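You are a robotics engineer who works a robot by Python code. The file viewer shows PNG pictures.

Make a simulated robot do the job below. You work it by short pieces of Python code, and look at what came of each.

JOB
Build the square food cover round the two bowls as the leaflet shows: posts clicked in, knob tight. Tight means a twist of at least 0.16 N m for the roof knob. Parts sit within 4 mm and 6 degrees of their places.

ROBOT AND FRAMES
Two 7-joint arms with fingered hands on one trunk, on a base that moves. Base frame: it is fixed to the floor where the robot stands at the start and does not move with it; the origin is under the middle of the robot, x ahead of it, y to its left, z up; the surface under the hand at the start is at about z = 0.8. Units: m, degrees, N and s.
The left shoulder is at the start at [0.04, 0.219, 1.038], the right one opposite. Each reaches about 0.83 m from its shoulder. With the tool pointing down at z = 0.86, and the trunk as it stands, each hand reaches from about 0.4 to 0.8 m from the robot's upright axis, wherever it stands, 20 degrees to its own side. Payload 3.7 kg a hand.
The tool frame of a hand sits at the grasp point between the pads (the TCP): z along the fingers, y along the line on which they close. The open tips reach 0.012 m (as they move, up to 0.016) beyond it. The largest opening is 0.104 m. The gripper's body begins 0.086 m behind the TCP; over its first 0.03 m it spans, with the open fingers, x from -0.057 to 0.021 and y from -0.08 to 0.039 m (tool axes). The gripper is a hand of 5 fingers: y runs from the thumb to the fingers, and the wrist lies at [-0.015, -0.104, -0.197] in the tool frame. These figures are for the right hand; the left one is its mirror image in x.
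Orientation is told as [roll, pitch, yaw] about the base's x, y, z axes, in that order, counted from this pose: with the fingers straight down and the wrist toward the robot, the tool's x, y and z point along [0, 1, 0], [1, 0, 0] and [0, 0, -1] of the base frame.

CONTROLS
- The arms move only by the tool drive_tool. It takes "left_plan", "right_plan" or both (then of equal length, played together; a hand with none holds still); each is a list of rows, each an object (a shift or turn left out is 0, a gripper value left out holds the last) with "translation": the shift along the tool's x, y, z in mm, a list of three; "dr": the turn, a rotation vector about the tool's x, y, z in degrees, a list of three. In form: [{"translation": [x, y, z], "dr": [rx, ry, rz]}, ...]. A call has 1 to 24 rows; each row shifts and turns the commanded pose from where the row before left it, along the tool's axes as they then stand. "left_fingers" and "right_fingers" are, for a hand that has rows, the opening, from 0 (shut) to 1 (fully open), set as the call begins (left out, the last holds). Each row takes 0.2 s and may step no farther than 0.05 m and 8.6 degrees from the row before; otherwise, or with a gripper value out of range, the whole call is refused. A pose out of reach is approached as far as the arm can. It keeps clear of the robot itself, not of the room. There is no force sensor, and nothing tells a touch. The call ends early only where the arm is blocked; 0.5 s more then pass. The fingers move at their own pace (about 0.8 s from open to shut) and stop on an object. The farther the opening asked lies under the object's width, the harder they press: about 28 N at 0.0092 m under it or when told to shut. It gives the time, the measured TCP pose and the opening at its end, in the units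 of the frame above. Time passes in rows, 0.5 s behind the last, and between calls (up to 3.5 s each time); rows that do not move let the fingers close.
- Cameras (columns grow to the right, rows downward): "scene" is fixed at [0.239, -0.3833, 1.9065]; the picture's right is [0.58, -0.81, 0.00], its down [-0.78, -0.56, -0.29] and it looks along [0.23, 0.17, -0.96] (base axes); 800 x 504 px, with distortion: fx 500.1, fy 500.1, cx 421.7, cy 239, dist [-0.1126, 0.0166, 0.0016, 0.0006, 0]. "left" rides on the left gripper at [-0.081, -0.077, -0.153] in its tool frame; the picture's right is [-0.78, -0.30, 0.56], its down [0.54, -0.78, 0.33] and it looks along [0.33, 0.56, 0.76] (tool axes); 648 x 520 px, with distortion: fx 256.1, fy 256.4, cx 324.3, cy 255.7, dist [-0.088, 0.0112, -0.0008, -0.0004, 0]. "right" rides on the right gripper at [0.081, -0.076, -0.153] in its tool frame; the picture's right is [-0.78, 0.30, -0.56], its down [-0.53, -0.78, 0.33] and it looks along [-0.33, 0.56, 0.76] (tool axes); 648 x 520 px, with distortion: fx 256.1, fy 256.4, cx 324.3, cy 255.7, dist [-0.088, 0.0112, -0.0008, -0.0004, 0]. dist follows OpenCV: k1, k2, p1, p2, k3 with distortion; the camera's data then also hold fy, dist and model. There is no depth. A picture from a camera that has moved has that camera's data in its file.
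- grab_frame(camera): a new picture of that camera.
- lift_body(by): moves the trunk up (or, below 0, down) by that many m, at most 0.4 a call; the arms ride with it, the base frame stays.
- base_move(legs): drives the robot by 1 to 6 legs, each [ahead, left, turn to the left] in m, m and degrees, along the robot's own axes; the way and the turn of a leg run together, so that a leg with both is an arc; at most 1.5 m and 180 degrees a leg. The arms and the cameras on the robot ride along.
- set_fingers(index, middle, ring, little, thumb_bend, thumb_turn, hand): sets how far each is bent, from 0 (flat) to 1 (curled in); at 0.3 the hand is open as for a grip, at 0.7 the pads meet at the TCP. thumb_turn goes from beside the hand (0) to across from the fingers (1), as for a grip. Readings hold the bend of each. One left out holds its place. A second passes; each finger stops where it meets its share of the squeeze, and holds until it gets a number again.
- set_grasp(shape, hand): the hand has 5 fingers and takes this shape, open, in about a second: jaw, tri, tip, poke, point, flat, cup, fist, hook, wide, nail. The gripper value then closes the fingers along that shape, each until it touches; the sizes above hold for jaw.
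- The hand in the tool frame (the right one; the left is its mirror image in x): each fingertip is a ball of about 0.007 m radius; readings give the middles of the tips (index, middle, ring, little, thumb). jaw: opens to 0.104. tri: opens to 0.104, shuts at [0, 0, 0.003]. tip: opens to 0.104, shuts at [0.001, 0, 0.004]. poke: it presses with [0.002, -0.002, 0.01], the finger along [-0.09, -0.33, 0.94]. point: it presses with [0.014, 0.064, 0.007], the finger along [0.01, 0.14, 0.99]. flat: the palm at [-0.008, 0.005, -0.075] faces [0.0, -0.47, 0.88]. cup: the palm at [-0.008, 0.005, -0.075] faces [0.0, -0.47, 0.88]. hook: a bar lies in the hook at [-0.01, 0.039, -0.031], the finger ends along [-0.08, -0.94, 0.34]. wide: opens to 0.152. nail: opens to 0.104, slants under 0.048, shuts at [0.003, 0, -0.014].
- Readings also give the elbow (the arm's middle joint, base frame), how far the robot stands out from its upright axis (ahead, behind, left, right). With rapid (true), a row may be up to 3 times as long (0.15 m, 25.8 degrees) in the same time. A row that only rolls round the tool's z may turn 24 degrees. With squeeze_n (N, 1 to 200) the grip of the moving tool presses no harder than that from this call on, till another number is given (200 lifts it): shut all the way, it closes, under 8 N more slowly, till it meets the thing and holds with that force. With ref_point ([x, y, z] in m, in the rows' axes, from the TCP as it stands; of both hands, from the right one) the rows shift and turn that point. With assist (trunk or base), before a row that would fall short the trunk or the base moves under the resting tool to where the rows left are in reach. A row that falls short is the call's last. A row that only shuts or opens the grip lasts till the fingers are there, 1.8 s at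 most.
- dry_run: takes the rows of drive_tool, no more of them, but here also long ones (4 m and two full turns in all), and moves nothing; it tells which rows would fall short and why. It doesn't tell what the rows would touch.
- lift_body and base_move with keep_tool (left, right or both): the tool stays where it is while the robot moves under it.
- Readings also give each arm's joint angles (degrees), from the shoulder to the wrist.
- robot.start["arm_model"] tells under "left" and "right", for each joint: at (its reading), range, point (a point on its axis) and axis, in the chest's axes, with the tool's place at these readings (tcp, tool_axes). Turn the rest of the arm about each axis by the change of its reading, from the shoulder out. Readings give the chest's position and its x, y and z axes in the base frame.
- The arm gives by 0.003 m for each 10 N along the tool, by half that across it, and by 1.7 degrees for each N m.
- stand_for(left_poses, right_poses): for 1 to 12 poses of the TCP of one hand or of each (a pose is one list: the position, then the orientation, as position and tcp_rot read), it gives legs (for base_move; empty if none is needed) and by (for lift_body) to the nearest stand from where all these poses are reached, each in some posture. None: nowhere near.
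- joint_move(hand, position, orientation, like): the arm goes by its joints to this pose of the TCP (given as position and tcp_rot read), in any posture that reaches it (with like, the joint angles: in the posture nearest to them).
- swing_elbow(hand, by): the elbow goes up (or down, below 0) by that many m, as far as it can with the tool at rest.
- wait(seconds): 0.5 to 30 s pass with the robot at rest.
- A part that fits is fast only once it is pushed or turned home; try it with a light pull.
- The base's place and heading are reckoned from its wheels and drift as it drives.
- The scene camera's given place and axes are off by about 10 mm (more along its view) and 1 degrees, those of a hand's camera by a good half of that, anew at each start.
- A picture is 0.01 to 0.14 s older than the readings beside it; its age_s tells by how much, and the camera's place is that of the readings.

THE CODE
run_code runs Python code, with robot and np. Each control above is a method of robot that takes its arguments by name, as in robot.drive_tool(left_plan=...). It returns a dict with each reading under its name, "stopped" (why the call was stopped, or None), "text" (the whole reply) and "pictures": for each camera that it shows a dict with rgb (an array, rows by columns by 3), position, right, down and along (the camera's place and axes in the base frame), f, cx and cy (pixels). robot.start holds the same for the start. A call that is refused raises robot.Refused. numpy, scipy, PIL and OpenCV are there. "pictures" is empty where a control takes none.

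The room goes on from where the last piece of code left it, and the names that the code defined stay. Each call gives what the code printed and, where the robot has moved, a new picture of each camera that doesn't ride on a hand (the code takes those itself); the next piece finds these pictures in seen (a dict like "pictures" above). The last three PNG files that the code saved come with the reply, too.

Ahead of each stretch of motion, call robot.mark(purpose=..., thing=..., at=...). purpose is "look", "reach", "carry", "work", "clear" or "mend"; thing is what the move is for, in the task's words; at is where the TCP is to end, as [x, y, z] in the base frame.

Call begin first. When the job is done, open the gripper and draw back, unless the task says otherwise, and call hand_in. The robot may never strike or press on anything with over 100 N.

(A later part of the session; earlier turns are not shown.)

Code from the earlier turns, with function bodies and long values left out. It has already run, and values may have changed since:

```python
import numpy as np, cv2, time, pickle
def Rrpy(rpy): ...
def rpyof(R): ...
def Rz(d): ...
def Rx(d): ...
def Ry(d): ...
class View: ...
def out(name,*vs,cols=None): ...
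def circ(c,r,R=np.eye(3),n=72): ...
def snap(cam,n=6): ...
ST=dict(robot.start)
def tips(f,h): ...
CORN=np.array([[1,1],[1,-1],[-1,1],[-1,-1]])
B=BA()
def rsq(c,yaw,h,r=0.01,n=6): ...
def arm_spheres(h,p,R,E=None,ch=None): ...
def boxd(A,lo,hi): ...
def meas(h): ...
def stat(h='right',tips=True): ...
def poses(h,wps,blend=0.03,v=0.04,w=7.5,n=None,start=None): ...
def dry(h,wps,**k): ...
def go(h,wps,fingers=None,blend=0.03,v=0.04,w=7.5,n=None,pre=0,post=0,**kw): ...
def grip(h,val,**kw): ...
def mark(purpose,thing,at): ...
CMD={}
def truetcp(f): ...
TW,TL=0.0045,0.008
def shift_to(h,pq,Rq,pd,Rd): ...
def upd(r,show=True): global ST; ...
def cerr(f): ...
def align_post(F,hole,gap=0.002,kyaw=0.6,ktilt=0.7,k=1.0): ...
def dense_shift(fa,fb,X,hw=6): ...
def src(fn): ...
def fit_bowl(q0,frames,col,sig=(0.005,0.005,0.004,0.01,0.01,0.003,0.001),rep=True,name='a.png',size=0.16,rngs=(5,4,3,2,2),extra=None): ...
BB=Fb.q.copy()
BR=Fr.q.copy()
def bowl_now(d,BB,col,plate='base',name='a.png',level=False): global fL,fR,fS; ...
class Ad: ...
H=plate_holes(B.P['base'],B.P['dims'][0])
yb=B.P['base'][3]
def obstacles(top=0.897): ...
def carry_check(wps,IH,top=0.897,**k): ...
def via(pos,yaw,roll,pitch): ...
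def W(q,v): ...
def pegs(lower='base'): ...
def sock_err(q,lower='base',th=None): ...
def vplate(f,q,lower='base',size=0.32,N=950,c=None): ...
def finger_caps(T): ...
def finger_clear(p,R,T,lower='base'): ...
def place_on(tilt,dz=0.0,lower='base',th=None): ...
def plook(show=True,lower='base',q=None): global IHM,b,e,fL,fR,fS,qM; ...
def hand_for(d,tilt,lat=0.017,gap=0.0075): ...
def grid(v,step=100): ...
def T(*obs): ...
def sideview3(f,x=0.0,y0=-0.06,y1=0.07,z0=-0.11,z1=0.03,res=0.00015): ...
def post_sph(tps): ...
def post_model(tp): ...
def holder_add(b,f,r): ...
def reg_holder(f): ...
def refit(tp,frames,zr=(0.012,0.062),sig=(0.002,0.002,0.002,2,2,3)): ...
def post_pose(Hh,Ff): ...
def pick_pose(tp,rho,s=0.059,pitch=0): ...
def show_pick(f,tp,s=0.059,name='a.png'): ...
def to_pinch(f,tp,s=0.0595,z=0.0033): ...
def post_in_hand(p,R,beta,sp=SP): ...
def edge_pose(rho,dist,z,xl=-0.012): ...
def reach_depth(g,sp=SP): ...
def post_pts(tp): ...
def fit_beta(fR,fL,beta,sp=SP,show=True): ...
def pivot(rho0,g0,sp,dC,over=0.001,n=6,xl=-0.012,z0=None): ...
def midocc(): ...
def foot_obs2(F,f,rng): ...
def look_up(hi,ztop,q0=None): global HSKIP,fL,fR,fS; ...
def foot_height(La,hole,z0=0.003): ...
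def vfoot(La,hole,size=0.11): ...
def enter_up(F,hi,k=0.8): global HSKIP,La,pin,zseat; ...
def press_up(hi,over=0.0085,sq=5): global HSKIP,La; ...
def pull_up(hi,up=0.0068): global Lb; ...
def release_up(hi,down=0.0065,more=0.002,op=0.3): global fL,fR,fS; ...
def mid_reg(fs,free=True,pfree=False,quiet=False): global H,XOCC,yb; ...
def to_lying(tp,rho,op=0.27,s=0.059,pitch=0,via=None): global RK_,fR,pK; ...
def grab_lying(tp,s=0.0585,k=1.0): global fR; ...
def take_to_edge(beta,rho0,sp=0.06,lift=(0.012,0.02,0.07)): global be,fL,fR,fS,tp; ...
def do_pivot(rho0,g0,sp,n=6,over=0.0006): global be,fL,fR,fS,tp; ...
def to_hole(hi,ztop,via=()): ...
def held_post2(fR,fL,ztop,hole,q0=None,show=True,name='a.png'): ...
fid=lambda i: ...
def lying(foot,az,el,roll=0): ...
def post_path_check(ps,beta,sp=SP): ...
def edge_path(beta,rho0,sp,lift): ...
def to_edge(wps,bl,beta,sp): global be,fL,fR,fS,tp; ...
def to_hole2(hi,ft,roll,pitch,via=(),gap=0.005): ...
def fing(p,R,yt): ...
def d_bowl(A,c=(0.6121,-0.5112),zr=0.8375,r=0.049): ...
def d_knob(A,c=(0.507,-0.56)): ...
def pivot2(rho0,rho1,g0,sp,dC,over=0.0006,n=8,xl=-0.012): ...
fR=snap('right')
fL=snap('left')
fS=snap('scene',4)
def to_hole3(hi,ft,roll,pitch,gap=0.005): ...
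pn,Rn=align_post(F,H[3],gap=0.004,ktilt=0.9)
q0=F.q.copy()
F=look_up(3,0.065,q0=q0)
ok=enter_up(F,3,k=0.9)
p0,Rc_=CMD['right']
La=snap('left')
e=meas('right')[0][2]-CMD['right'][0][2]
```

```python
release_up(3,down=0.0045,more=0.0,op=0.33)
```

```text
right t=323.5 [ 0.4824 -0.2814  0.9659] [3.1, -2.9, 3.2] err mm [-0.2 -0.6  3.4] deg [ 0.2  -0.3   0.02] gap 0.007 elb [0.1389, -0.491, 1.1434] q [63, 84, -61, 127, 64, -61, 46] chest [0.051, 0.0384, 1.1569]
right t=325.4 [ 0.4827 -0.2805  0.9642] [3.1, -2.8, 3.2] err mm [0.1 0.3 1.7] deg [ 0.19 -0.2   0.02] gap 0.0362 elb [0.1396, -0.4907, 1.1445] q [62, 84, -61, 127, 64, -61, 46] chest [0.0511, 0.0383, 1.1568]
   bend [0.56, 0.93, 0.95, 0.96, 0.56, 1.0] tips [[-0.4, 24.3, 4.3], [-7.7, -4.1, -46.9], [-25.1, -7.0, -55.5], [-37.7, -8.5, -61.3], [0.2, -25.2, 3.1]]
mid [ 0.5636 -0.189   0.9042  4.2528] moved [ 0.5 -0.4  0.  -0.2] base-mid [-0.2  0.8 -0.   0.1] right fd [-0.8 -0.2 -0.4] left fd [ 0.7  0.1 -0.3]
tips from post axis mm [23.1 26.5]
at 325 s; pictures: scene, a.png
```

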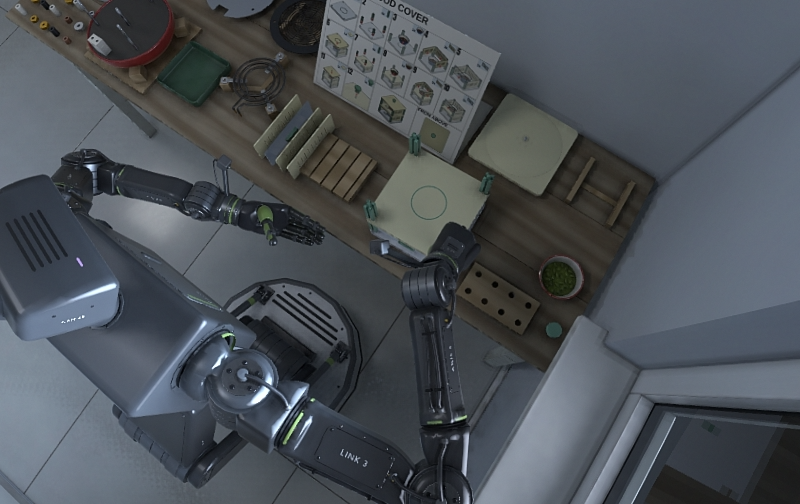

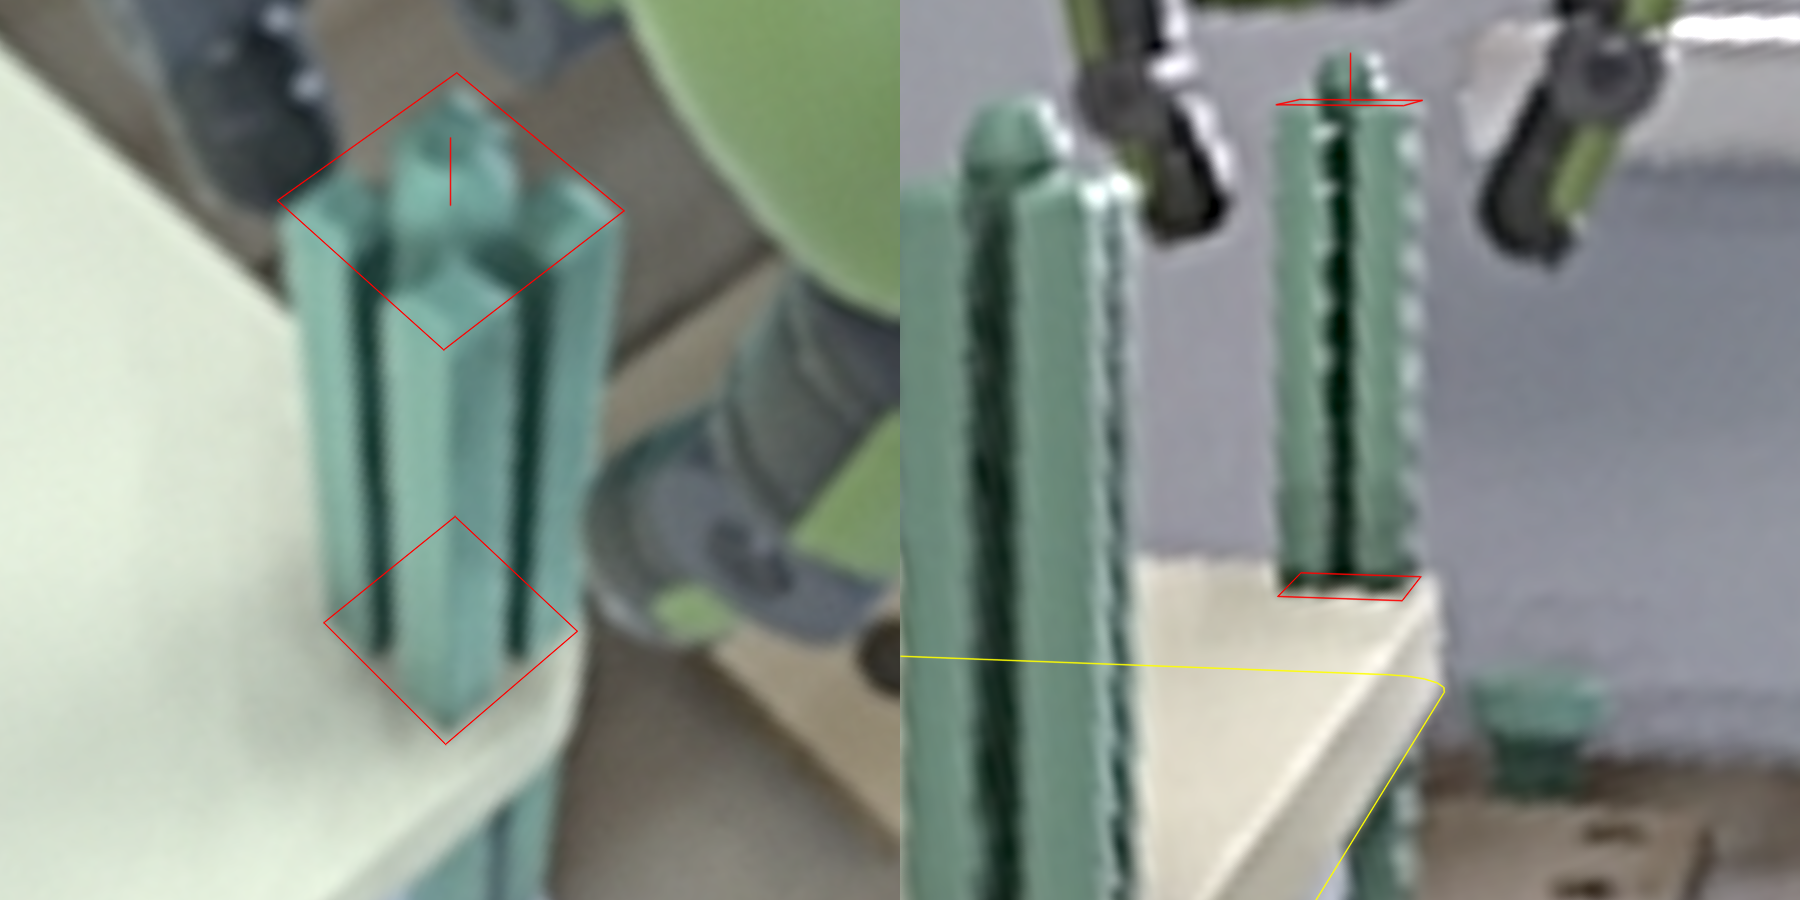

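```python
q=B.P['base']
for nm,X,hw in [('handle',q[:3]+Rz(q[3])@[-0.095,0,0.045],10),('NL foot',q[:3]+Rz(q[3])@[-0.087,0.087,0.003],8),('left wall',q[:3]+Rz(q[3])@[0,0.087,0.03],10),('knob',np.array([0.507,-0.559,0.815]),8),('NL up top',H[2]+[0,0,0.07],8),('NR top',H[3]+[0,0,0.073],6),('NR foot',H[3]+[0,0,0.003],6),('FR top',H[1]+[0,0,0.073],6),('holder',np.array([0.476,-0.40,0.81]),10)]:
    print(nm,np.round(dense_shift(La,fL,X,hw),2))
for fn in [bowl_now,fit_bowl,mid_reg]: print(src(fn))
print(BR,BB)
```

```text
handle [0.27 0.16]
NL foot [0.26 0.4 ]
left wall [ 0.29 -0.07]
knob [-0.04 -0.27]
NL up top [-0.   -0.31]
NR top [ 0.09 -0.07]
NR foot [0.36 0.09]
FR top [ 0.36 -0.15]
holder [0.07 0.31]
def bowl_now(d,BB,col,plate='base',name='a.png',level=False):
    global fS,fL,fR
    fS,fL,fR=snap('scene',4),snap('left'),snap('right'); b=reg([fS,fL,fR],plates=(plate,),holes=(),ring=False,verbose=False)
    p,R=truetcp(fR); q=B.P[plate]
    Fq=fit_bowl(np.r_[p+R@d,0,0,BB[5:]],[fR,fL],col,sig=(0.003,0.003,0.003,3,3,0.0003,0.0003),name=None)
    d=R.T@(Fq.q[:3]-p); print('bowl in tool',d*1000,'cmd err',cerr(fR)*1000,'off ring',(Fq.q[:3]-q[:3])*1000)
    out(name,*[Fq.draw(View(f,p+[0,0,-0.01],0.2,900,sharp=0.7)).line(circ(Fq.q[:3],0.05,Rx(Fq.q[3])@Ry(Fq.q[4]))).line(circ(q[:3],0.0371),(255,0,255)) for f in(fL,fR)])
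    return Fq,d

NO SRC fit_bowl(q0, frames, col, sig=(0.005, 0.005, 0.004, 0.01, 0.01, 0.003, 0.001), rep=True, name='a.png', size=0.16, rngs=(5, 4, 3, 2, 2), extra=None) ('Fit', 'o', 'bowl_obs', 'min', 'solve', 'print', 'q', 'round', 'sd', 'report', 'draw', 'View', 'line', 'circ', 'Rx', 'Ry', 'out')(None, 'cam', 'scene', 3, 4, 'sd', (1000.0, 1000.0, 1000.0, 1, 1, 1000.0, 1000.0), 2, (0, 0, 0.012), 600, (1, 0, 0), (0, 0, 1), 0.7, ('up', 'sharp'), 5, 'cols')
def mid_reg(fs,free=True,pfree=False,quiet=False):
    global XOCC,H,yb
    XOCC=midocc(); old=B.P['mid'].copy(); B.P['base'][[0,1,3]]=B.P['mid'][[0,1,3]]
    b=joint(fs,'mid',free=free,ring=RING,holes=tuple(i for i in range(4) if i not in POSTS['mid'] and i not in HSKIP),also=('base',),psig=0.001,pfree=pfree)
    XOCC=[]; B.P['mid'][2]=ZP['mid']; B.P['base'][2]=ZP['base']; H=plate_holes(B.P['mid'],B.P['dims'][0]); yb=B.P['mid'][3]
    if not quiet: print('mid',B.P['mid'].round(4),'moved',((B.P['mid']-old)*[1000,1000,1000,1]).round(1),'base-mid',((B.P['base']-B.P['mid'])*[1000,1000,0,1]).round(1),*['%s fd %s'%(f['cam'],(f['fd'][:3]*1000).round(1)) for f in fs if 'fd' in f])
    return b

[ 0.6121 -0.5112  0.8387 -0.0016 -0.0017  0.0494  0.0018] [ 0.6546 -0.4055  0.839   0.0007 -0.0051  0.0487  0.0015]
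at 325 s; pictures: none, as the robot has not moved
```

```python
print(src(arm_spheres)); print(obstacles())
BR2=fit_bowl(BR,[fS,fid(340),fid(367)],'red',name='a.png')
for yaw in (0,-8,-15):
    for z in (0.832,0.89,0.95,1.02):
        R=Rrpy([0,0,yaw]); p=np.r_[BR[:2],z]-R@[-0.004,0,0]; A=arm_spheres('right',p,R)
        print(yaw,z,'sill %.3f wall %.3f'%(boxd(A,*obstacles()['sill']),boxd(A,*obstacles()['wall'])),end=' | ')
    print()
```

```text
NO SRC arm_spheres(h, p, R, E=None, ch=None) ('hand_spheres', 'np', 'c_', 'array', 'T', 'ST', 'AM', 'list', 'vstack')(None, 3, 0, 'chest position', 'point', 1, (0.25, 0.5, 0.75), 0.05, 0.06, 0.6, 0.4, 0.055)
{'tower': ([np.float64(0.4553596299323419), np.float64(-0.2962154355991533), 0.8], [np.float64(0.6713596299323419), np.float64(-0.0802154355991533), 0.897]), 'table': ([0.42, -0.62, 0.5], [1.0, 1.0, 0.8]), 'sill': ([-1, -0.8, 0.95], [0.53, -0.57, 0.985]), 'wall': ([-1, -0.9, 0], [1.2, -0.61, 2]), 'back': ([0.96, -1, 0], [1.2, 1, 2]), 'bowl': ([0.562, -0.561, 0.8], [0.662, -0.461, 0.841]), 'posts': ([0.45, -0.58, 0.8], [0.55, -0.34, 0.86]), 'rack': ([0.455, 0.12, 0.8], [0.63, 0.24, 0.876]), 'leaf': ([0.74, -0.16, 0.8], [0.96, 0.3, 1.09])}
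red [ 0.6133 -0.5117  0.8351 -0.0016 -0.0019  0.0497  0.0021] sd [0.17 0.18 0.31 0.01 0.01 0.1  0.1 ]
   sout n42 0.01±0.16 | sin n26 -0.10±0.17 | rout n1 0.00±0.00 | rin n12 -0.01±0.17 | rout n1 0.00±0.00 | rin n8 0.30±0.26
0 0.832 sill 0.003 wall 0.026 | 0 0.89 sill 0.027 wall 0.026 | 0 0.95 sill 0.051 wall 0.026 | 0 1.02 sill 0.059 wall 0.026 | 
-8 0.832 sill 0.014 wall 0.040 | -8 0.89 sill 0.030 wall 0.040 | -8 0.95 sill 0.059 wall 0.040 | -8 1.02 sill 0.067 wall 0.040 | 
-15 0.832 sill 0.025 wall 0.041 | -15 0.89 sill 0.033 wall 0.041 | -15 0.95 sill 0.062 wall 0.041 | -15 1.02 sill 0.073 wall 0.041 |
at 325 s; pictures: a.png
```

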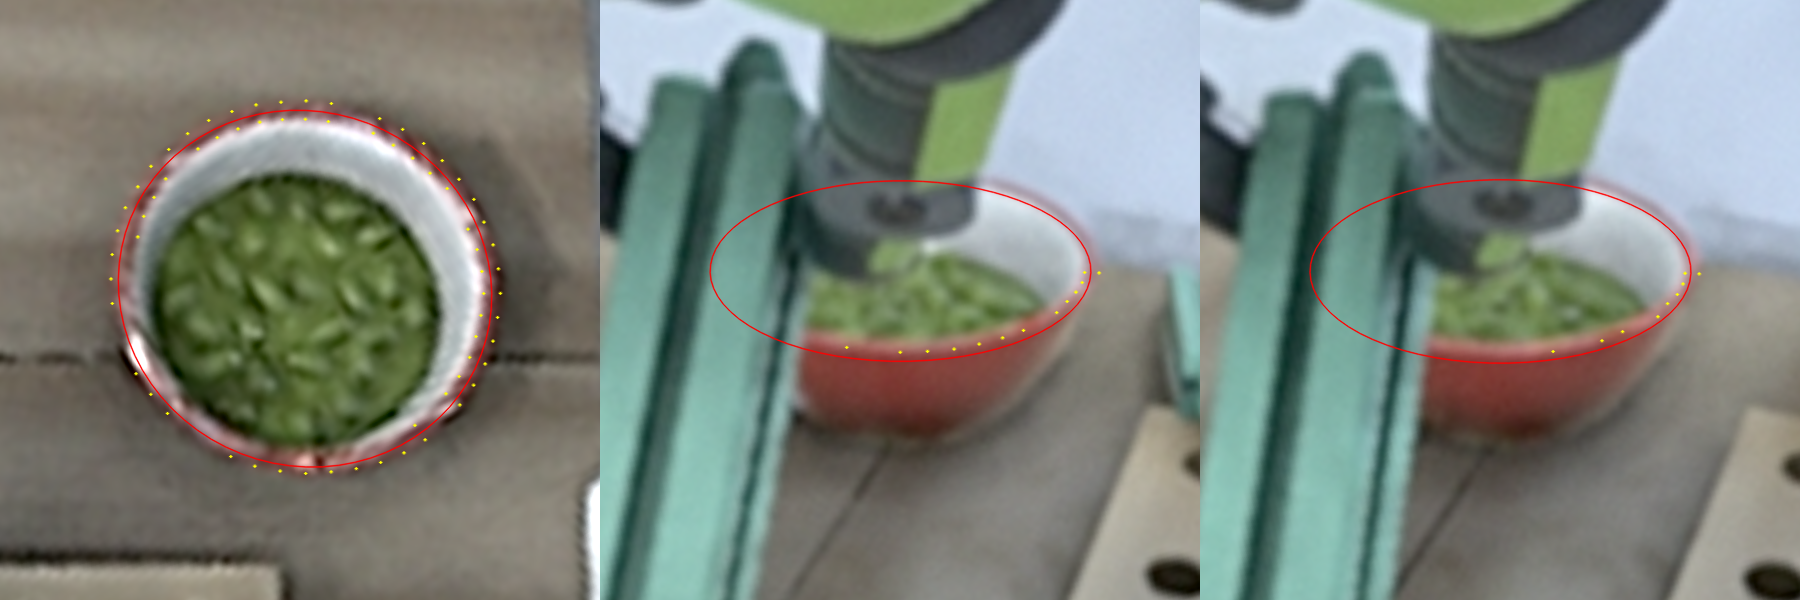

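```python
Rb=Rrpy([0,0,-15]); pb=np.r_[BR[:2],0.89]-Rb@[-0.004,0,0]; p0,Rc_=CMD['right']
wps=[(np.r_[p0[:2],1.003],Rc_,0.018),(np.array([0.53,-0.38,0.99]),Rrpy([1,-1,-5]),0.05),(pb+[-0.004,0.006,0.025],Rb,0.045),(pb,Rb,0.02)]; bl=[0.008,0.04,0.02]
o=post_path_check(poses('right',wps,blend=bl),0,0.0); print((o[:,2:]*1000).round(0).T); assert o[1:,2:].min()>0.008
mark('reach','red bowl',np.r_[pb[:2],0.832]); go('right',wps,blend=bl)
r=robot.set_grasp(shape='wide',hand='right'); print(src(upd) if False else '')
ST.update({k:v for k,v in r.items() if k not in('pictures','text')}); stat()
fR=snap('right'); fS=snap('scene',4); reg_holder(fR)
Fq=fit_bowl(BR,[fR,fS],'red',name='a.png',size=0.22)
```

```text
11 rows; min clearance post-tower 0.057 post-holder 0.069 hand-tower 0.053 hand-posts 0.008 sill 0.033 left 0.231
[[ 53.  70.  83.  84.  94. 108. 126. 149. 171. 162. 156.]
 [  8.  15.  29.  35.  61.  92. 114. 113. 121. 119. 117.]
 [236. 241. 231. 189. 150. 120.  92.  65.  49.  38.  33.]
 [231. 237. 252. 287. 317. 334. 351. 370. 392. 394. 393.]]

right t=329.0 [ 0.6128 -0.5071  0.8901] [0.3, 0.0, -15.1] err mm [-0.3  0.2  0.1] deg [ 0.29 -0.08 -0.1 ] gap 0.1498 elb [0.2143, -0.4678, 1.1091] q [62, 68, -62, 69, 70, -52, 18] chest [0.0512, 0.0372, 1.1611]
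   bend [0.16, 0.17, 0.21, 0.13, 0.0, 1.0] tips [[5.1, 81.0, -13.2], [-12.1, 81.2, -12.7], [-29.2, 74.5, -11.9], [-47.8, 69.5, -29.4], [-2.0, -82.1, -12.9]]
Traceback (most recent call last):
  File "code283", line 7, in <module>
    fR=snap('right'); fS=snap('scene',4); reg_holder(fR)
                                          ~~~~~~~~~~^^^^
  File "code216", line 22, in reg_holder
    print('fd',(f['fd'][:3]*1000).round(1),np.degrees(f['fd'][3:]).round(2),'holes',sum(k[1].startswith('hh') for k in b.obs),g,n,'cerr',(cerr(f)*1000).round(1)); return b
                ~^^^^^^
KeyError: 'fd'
at 329 s; pictures: scene
```

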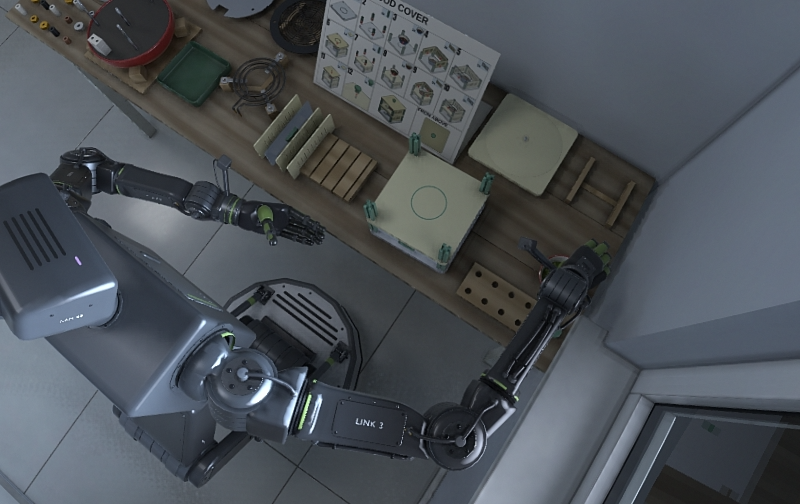

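```python
Fq=fit_bowl(BR,[fR],'red',sig=(0.005,0.005,0.001,0.01,0.01,0.0005,0.0005),name='a.png',size=0.22)
p,R=truetcp(fR); print('bowl in tool',(R.T@(Fq.q[:3]-p)*1000).round(1))
out('b.png',View(fR,BR[:3],0.3,1100,sharp=0.7).ball(tips(fR,'right')).line(circ(Fq.q[:3],0.0505)))
```

```text
red [ 0.6126 -0.5119  0.8379 -0.0017 -0.0018  0.0486  0.0017] sd [0.22 0.43 0.89 0.01 0.01 0.23 0.04]
   rout n42 -0.02±0.18 | rin n30 0.00±0.20
bowl in tool [-5.   1.1 52.1]
at 329 s; pictures: a.png, b.png
```

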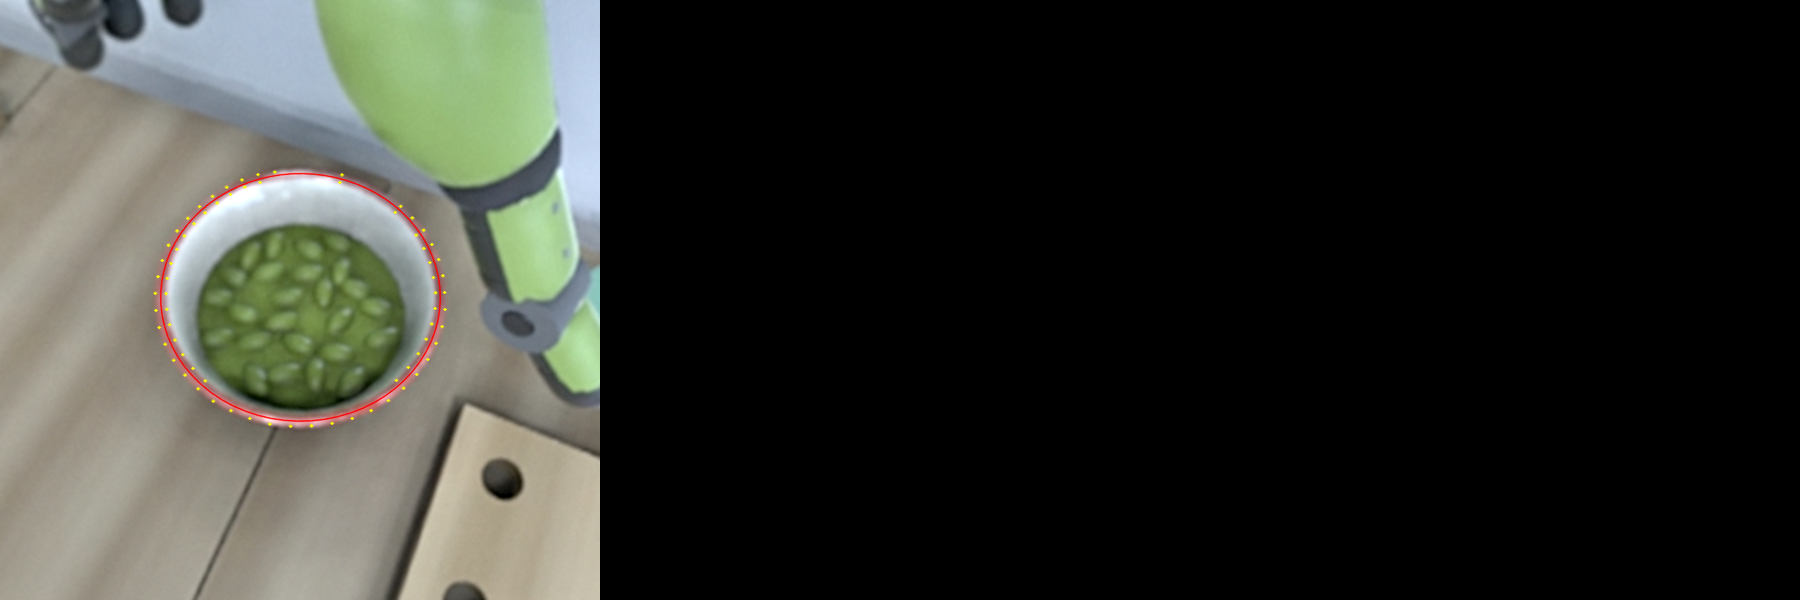

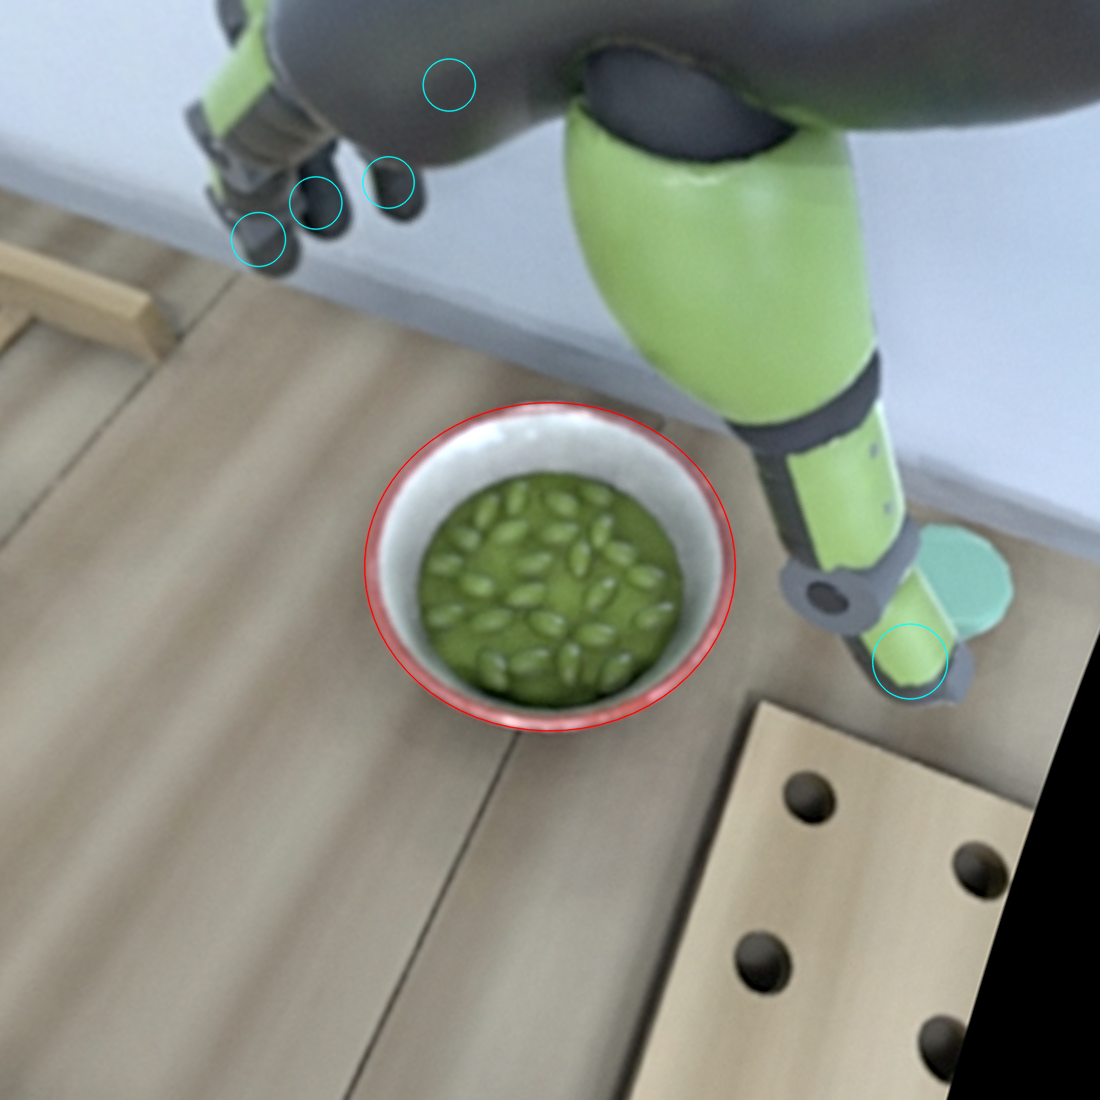

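```python
p0,Rc_=CMD['right']; tg=p0+Rc_@[-0.0007,0.0008,0]; tg[2]=0.8315
mark('reach','red bowl',tg)
go('right',[(tg+[0,0,0.012],Rc_,0.018),(tg,Rc_,0.007)],blend=0.004,fingers=0.83); stat()
fR=snap('right'); Fq=fit_bowl(Fq.q,[fR],'red',sig=(0.004,0.004,0.001,0.01,0.01,0.0005,0.0005),name=None)
p,R=truetcp(fR); d=R.T@(Fq.q[:3]-p); print('bowl in tool',(d*1000).round(1))
if np.abs(d[:2]-[-0.004,0]).max()<0.0035:
    grip('right',0.54,squeeze_n=12); stat()
    fR=snap('right'); Fq=fit_bowl(Fq.q,[fR],'red',sig=(0.004,0.004,0.001,2,2,0.0003,0.0003),name=None); p,R=truetcp(fR); d=R.T@(Fq.q[:3]-p); print('bowl in tool',(d*1000).round(1))
out('b.png',View(fR,BR[:3],0.22,1100,sharp=0.7).ball(tips(fR,'right')).line(circ(Fq.q[:3],0.0505)))
```

```text
right t=330.6 [ 0.6144 -0.508   0.8309] [0.3, 0.0, -15.1] err mm [ 0.7  0.2 -0.6] deg [ 0.29 -0.08 -0.1 ] gap 0.125 elb [0.2213, -0.4577, 1.0831] q [56, 64, -63, 64, 69, -44, 17] chest [0.0513, 0.0372, 1.1611]
   bend [0.24, 0.24, 0.23, 0.16, 0.0, 1.0] tips [[6.0, 69.6, -2.9], [-10.5, 70.4, -2.4], [-26.9, 71.1, -5.8], [-44.0, 67.9, -27.7], [-0.2, -70.1, -4.6]]
red [ 0.6128 -0.5141  0.8381 -0.0015 -0.0018  0.0487  0.0014] sd [0.31 0.57 0.81 0.01 0.01 0.3  0.06]
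   rout n12 -0.10±0.35 | rin n19 0.01±0.48
bowl in tool [-6.3  0.1 -7.2]
right t=331.7 [ 0.6144 -0.509   0.8322] [0.3, 0.1, -15.2] err mm [ 0.7 -0.8  0.7] deg [ 0.32  0.02 -0.2 ] gap 0.0914 elb [0.2218, -0.4612, 1.0854] q [56, 64, -63, 64, 69, -44, 17] chest [0.051, 0.0374, 1.1611]
   bend [0.37, 0.37, 0.4, 0.4, 0.32, 0.98] tips [[6.3, 51.7, 4.3], [-11.3, 50.2, 4.0], [-27.1, 47.1, 0.0], [-42.9, 48.0, -14.3], [0.6, -58.4, 2.2]]
red [ 0.6116 -0.513   0.8385 -0.0642 -1.4515  0.0488  0.0014] sd [0.33 0.47 0.9  0.47 0.8  0.28 0.07]
   rout n8 -0.05±0.27 | rin n15 0.08±0.18
bowl in tool [-4.5 -1.7 -6.3]
at 332 s; pictures: scene, b.png
```

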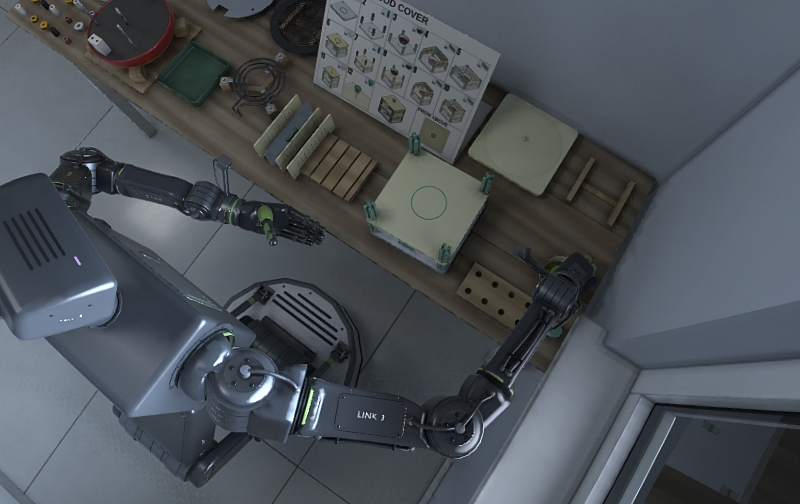

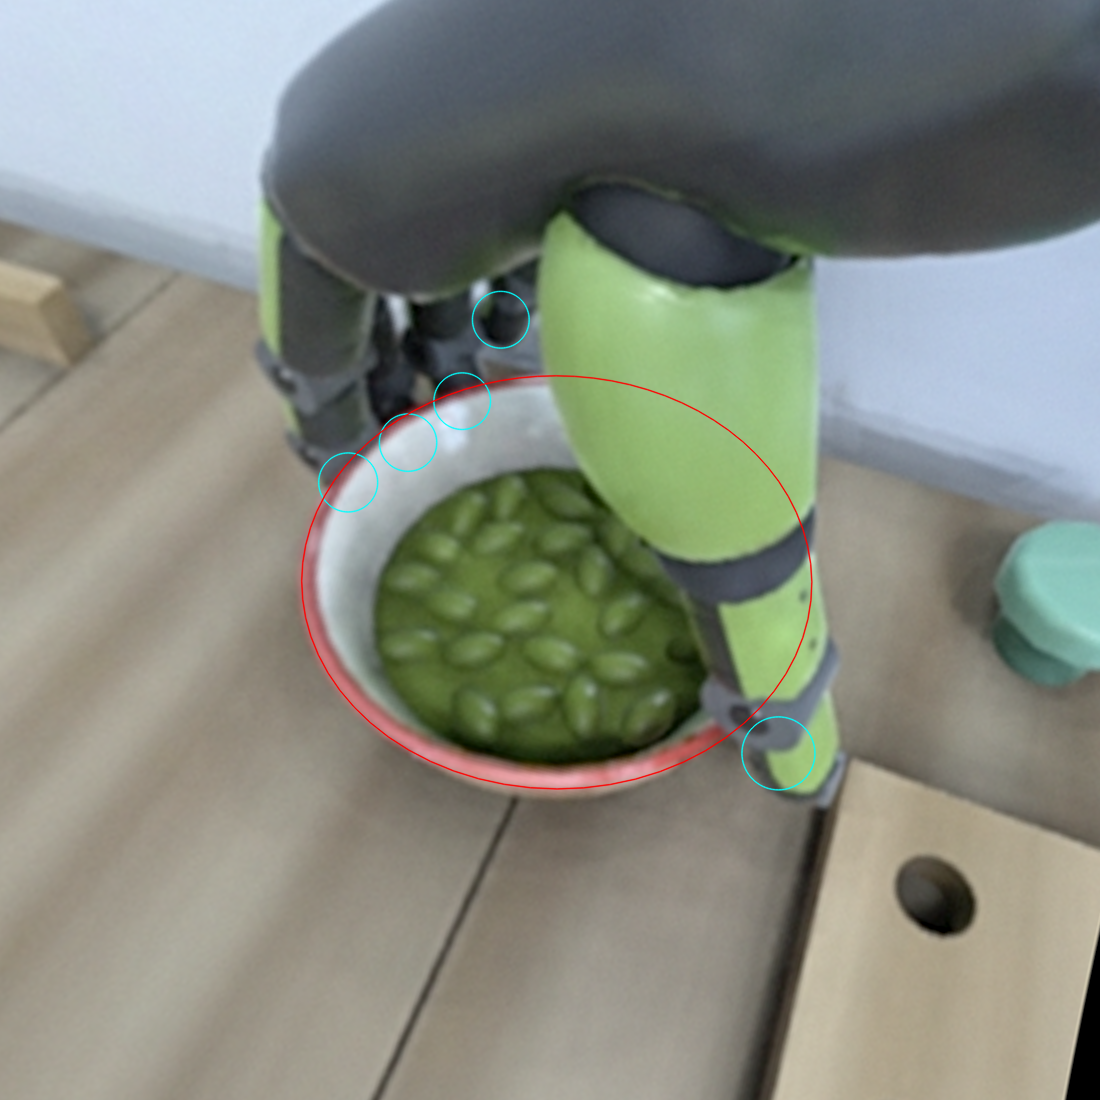

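```python
q=B.P['mid']; Rp=Rz(4.4)@Rrpy([0,1.5,0]); dB=d.copy()
tg=np.r_[q[:2],0.9042+0.0385+0.011]-Rp@dB-[0,0,0.001]; print(tg)
p0,Rc_=CMD['right']
wps=[(p0+[0,0.001,0.02],Rc_,0.008),(np.array([0.598,-0.44,0.965]),Rrpy([0,1.5,-8]),0.03),(np.r_[(q[:3]+Rz(q[3])@[0,-0.15,0])[:2],1.008],Rp,0.035),(np.r_[tg[:2],1.008],Rp,0.03),(tg,Rp,0.014)]; bl=[0.008,0.04,0.03,0.02]
ps=poses('right',wps,blend=bl)
def tower_clear(A):
    q=B.P['mid']; Al=np.c_[(A[:,:3]-q[:3])@Rz(q[3]),A[:,3]]
    return boxd(Al,[-.1003,-.1003,-0.104],[.1003,.1003,0]),min(boxd(Al,np.r_[CORN[i]*0.087-0.009,0],np.r_[CORN[i]*0.087+0.009,0.077]) for i in range(4))
def bowl_pts(p,R,d):
    c=p+R@d; return np.vstack([np.c_[circ(c+[0,0,dz],r_),np.zeros(len(circ(c,r_)))] for r_,dz in((0.0505,0),(0.046,-0.015),(0.03,-0.039))])
def widehand(p,R,yo=0.072):
    P=np.array([[x,y,z,0.008] for x in(0.008,-0.011,-0.028,-0.046) for y,z in((0.05,0.004),(0.06,-0.015),(0.065,-0.04))]+[[0,-0.058,0.003,0.009],[0,-0.064,-0.025,0.011],[0,-0.06,-0.06,0.02]])
    return np.c_[p+P[:,:3]@R.T,P[:,3]]
print(np.array([[*tower_clear(bowl_pts(p,R,dB)),*tower_clear(widehand(p,R)),boxd(arm_spheres('right',p,R),*obstacles()['sill']),p[2]] for p,R in ps]).T.round(3))
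dry('right',wps,blend=bl)
```

```text
[ 0.5647 -0.1844  0.9464]
[[0.175 0.174 0.171 0.156 0.141 0.13  0.119 0.105 0.087 0.075 0.071 0.071 0.071 0.071 0.071 0.059 0.045 0.031 0.017 0.009]
 [0.195 0.193 0.187 0.169 0.154 0.14  0.124 0.101 0.077 0.06  0.044 0.036 0.036 0.042 0.056 0.063 0.06  0.06  0.06  0.06 ]
 [0.182 0.181 0.179 0.169 0.161 0.151 0.14  0.127 0.113 0.1   0.093 0.09  0.09  0.09  0.09  0.078 0.065 0.051 0.037 0.029]
 [0.192 0.191 0.188 0.174 0.16  0.147 0.134 0.114 0.089 0.059 0.036 0.024 0.024 0.026 0.032 0.037 0.034 0.032 0.032 0.03 ]
 [0.025 0.026 0.031 0.043 0.062 0.08  0.101 0.129 0.159 0.191 0.22  0.247 0.274 0.302 0.33  0.341 0.338 0.335 0.333 0.332]
 [0.837 0.845 0.856 0.881 0.907 0.933 0.956 0.975 0.989 1.002 1.008 1.008 1.008 1.008 1.008 0.996 0.982 0.968 0.954 0.946]]
dry 20 every row is in reach
at 332 s; pictures: scene
```

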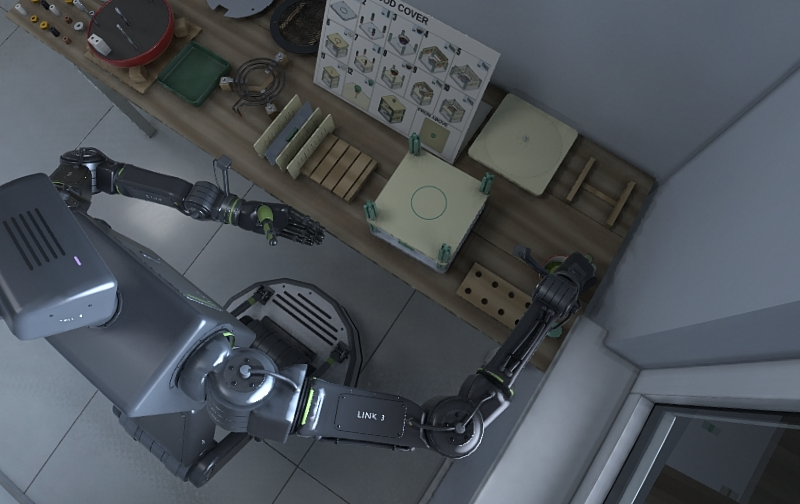

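```python
mark('carry','red bowl',tg-[0,0,0.01]); go('right',wps,blend=bl); stat()
RING=False
def bowl_now2(d,col='red',name='a.png'):
    global fS,fL,fR
    fS,fL,fR=snap('scene',4),snap('left'),snap('right'); mid_reg([fS,fR,fL])
    p,R=truetcp(fR); q=B.P['mid']
    Fq=fit_bowl(np.r_[p+R@d,0,0,0.0487,0.0016],[fR,fL],col,sig=(0.003,0.003,0.003,3,3,0.0003,0.0003),name=None)
    d=R.T@(Fq.q[:3]-p); print('bowl in tool',(d*1000).round(1),'cmd err',(cerr(fR)*1000).round(1),'off ring',((Fq.q[:3]-q[:3])*1000).round(1))
    out(name,*[Fq.draw(View(f,p+[0,0,-0.01],0.22,950,sharp=0.7)).line(circ(Fq.q[:3],0.0505,Rx(Fq.q[3])@Ry(Fq.q[4]))).line(circ(q[:3],0.0371),(255,0,255)).line(rsq(q[:3],q[3],0.1003),(255,255,0)) for f in(fL,fR)])
    return Fq,d
Fq,d=bowl_now2(dB)
```

```text
right t=336.1 [ 0.5642 -0.1832  0.9479] [-0.1, 1.6, 4.4] err mm [-0.5  1.2  1.5] deg [-0.11  0.09  0.  ] gap 0.0887 elb [0.2819, -0.4282, 1.0939] q [68, 54, -65, 112, 54, -78, 50] chest [0.052, 0.0391, 1.1621]
   bend [0.39, 0.38, 0.41, 0.43, 0.22, 0.98] tips [[5.9, 48.5, 3.9], [-11.2, 49.0, 4.9], [-27.6, 44.6, -0.4], [-42.6, 43.8, -12.7], [-1.3, -58.3, 2.7]]
mid [ 0.5636 -0.1892  0.9042  4.3623] moved [ 0.  -0.2  0.   0.1] base-mid [-0.   1.1 -0.   0.2] right fd [-0.4  0.5  0.4] left fd [ 0.4 -0.1  0.1]
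red [ 0.5629 -0.19    0.9528  1.2544 -2.1451  0.0487  0.0014] sd [0.17 0.25 0.27 0.38 0.23 0.2  0.07]
   rout n8 0.09±0.45 | rin n15 0.02±0.13 | lout n3 -0.21±0.43 | lin n17 -0.17±0.41
bowl in tool [-7.2 -1.6 -4.5] cmd err [-1.   1.7  1.9] off ring [-0.7 -0.8 48.6]
at 336 s; pictures: scene, a.png
```

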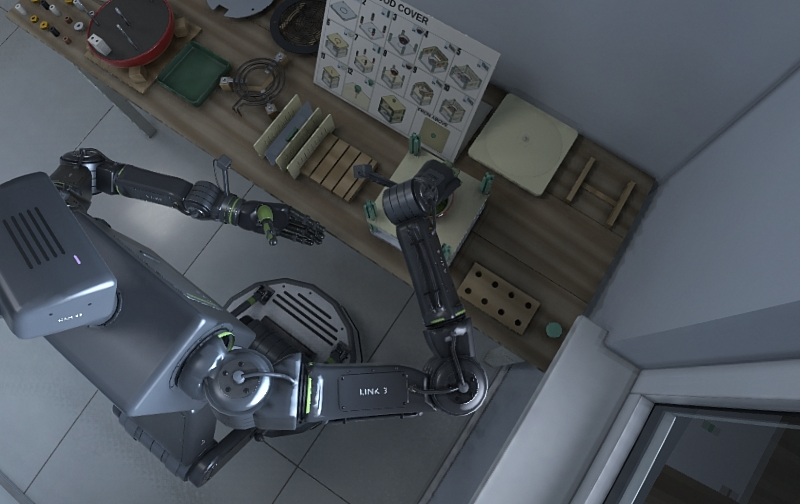

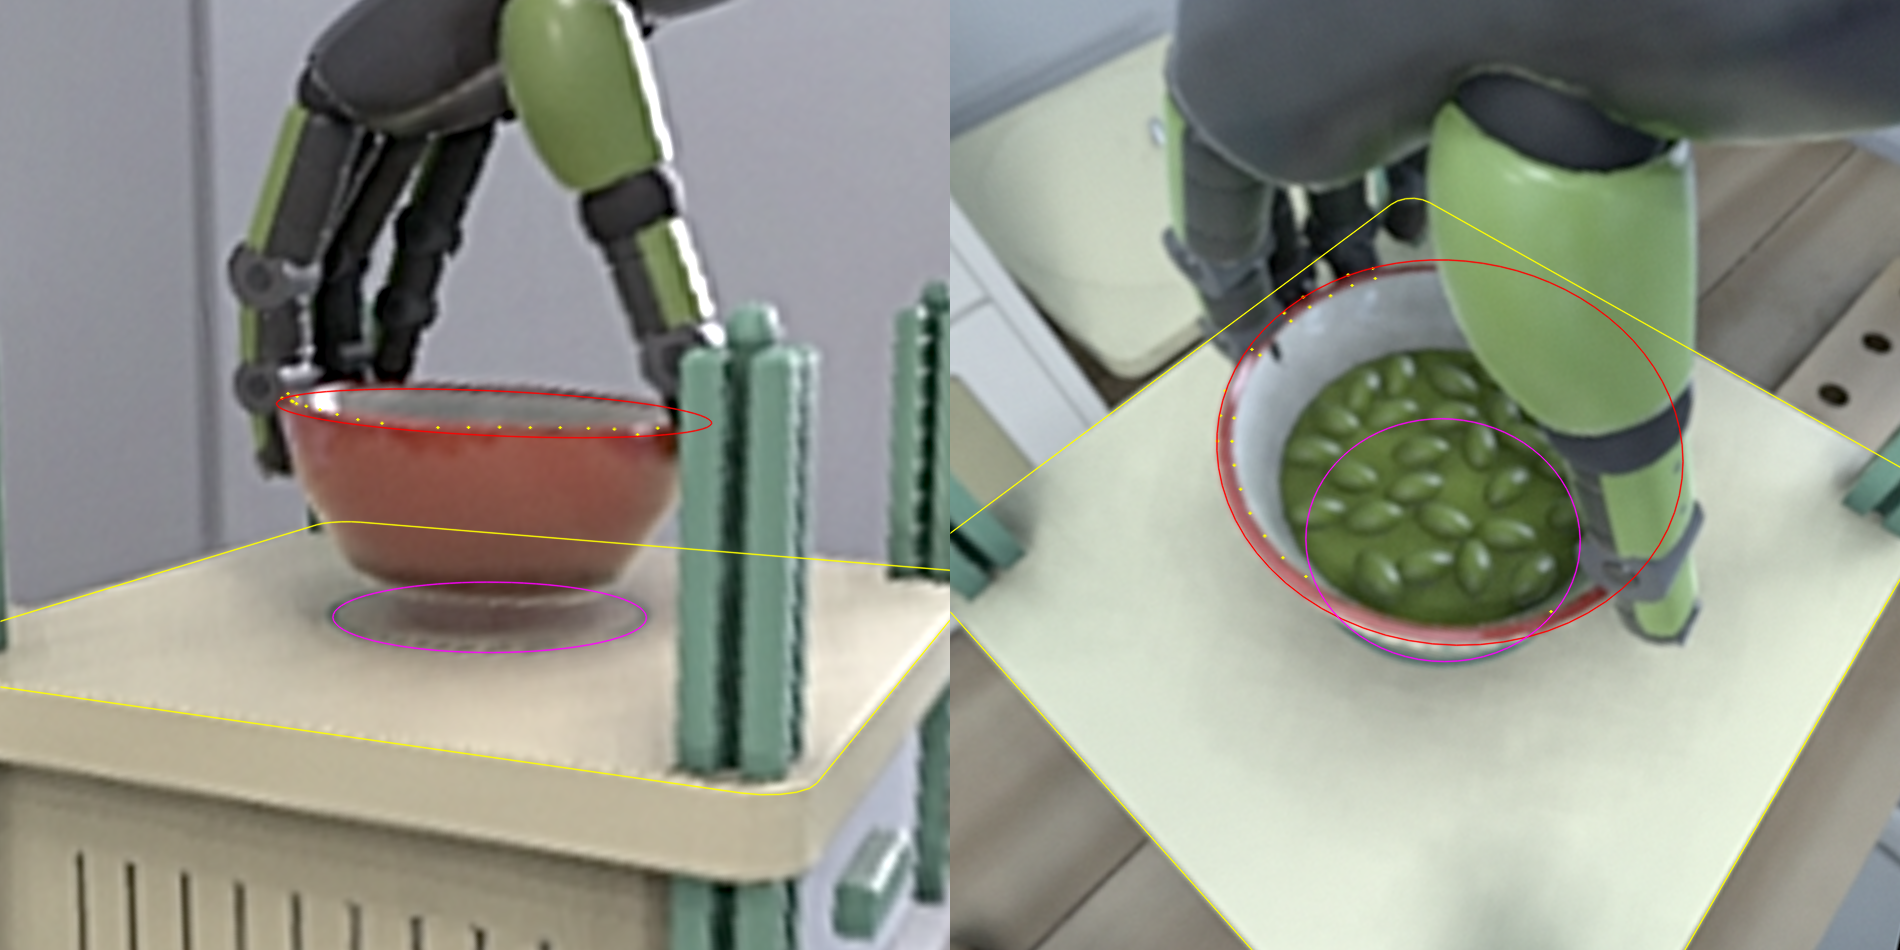

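```python
q=B.P['mid']; Rq=Rx(Fq.q[3])@Ry(Fq.q[4]); foot=Fq.q[:3]-Rq@[0,0,0.0385]
pn,Rn=shift_to('right',foot,Rq,q[:3]+[0,0,-0.0006],Rx(Fq.q[3]*0.3)@Ry(Fq.q[4]*0.3)); print(foot-q[:3],pn,rpyof(Rn))
mark('carry','red bowl',pn); go('right',[(pn+[0,0,0.003],Rn,0.005),(pn,Rn,0.003)],blend=0.001); stat()
Fq,d=bowl_now2(d)
```

```text
[0.0007 0.0001 0.0101] [ 0.5648 -0.184   0.9355] [-0.761   3.0644  4.3911]
right t=337.4 [ 0.566  -0.1842  0.9376] [-0.7, 3.3, 4.4] err mm [ 1.2 -0.2  2.1] deg [0.04 0.24 0.01] gap 0.0787 elb [0.2848, -0.4222, 1.096] q [68, 53, -66, 110, 54, -78, 49] chest [0.0517, 0.0394, 1.1621]
   bend [0.39, 0.39, 0.39, 0.41, 0.38, 0.99] tips [[5.9, 46.8, 3.3], [-10.9, 47.5, 3.9], [-27.1, 48.7, -0.1], [-41.8, 46.9, -13.7], [-1.2, -49.8, 2.3]]
mid [ 0.5635 -0.1893  0.9042  4.4567] moved [-0.1 -0.1  0.   0.1] base-mid [-0.3  1.2 -0.   0.1] right fd [0.1 0.5 1. ] left fd [ 0.3 -0.3  0.1]
red [ 0.559  -0.1977  0.9402 -5.0856 -1.8697  0.0486  0.0014] sd [1.27 0.48 0.53 2.11 1.79 0.3  0.17]
   rout n1 -0.22±0.00 | rin n2 0.03±0.06 | lout n1 0.10±0.00 | lin n1 0.10±0.00
bowl in tool [-13.5  -8.3  -1. ] cmd err [1.3 0.3 3.1] off ring [-4.5 -8.4 36. ]
at 337 s; pictures: scene, a.png
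```

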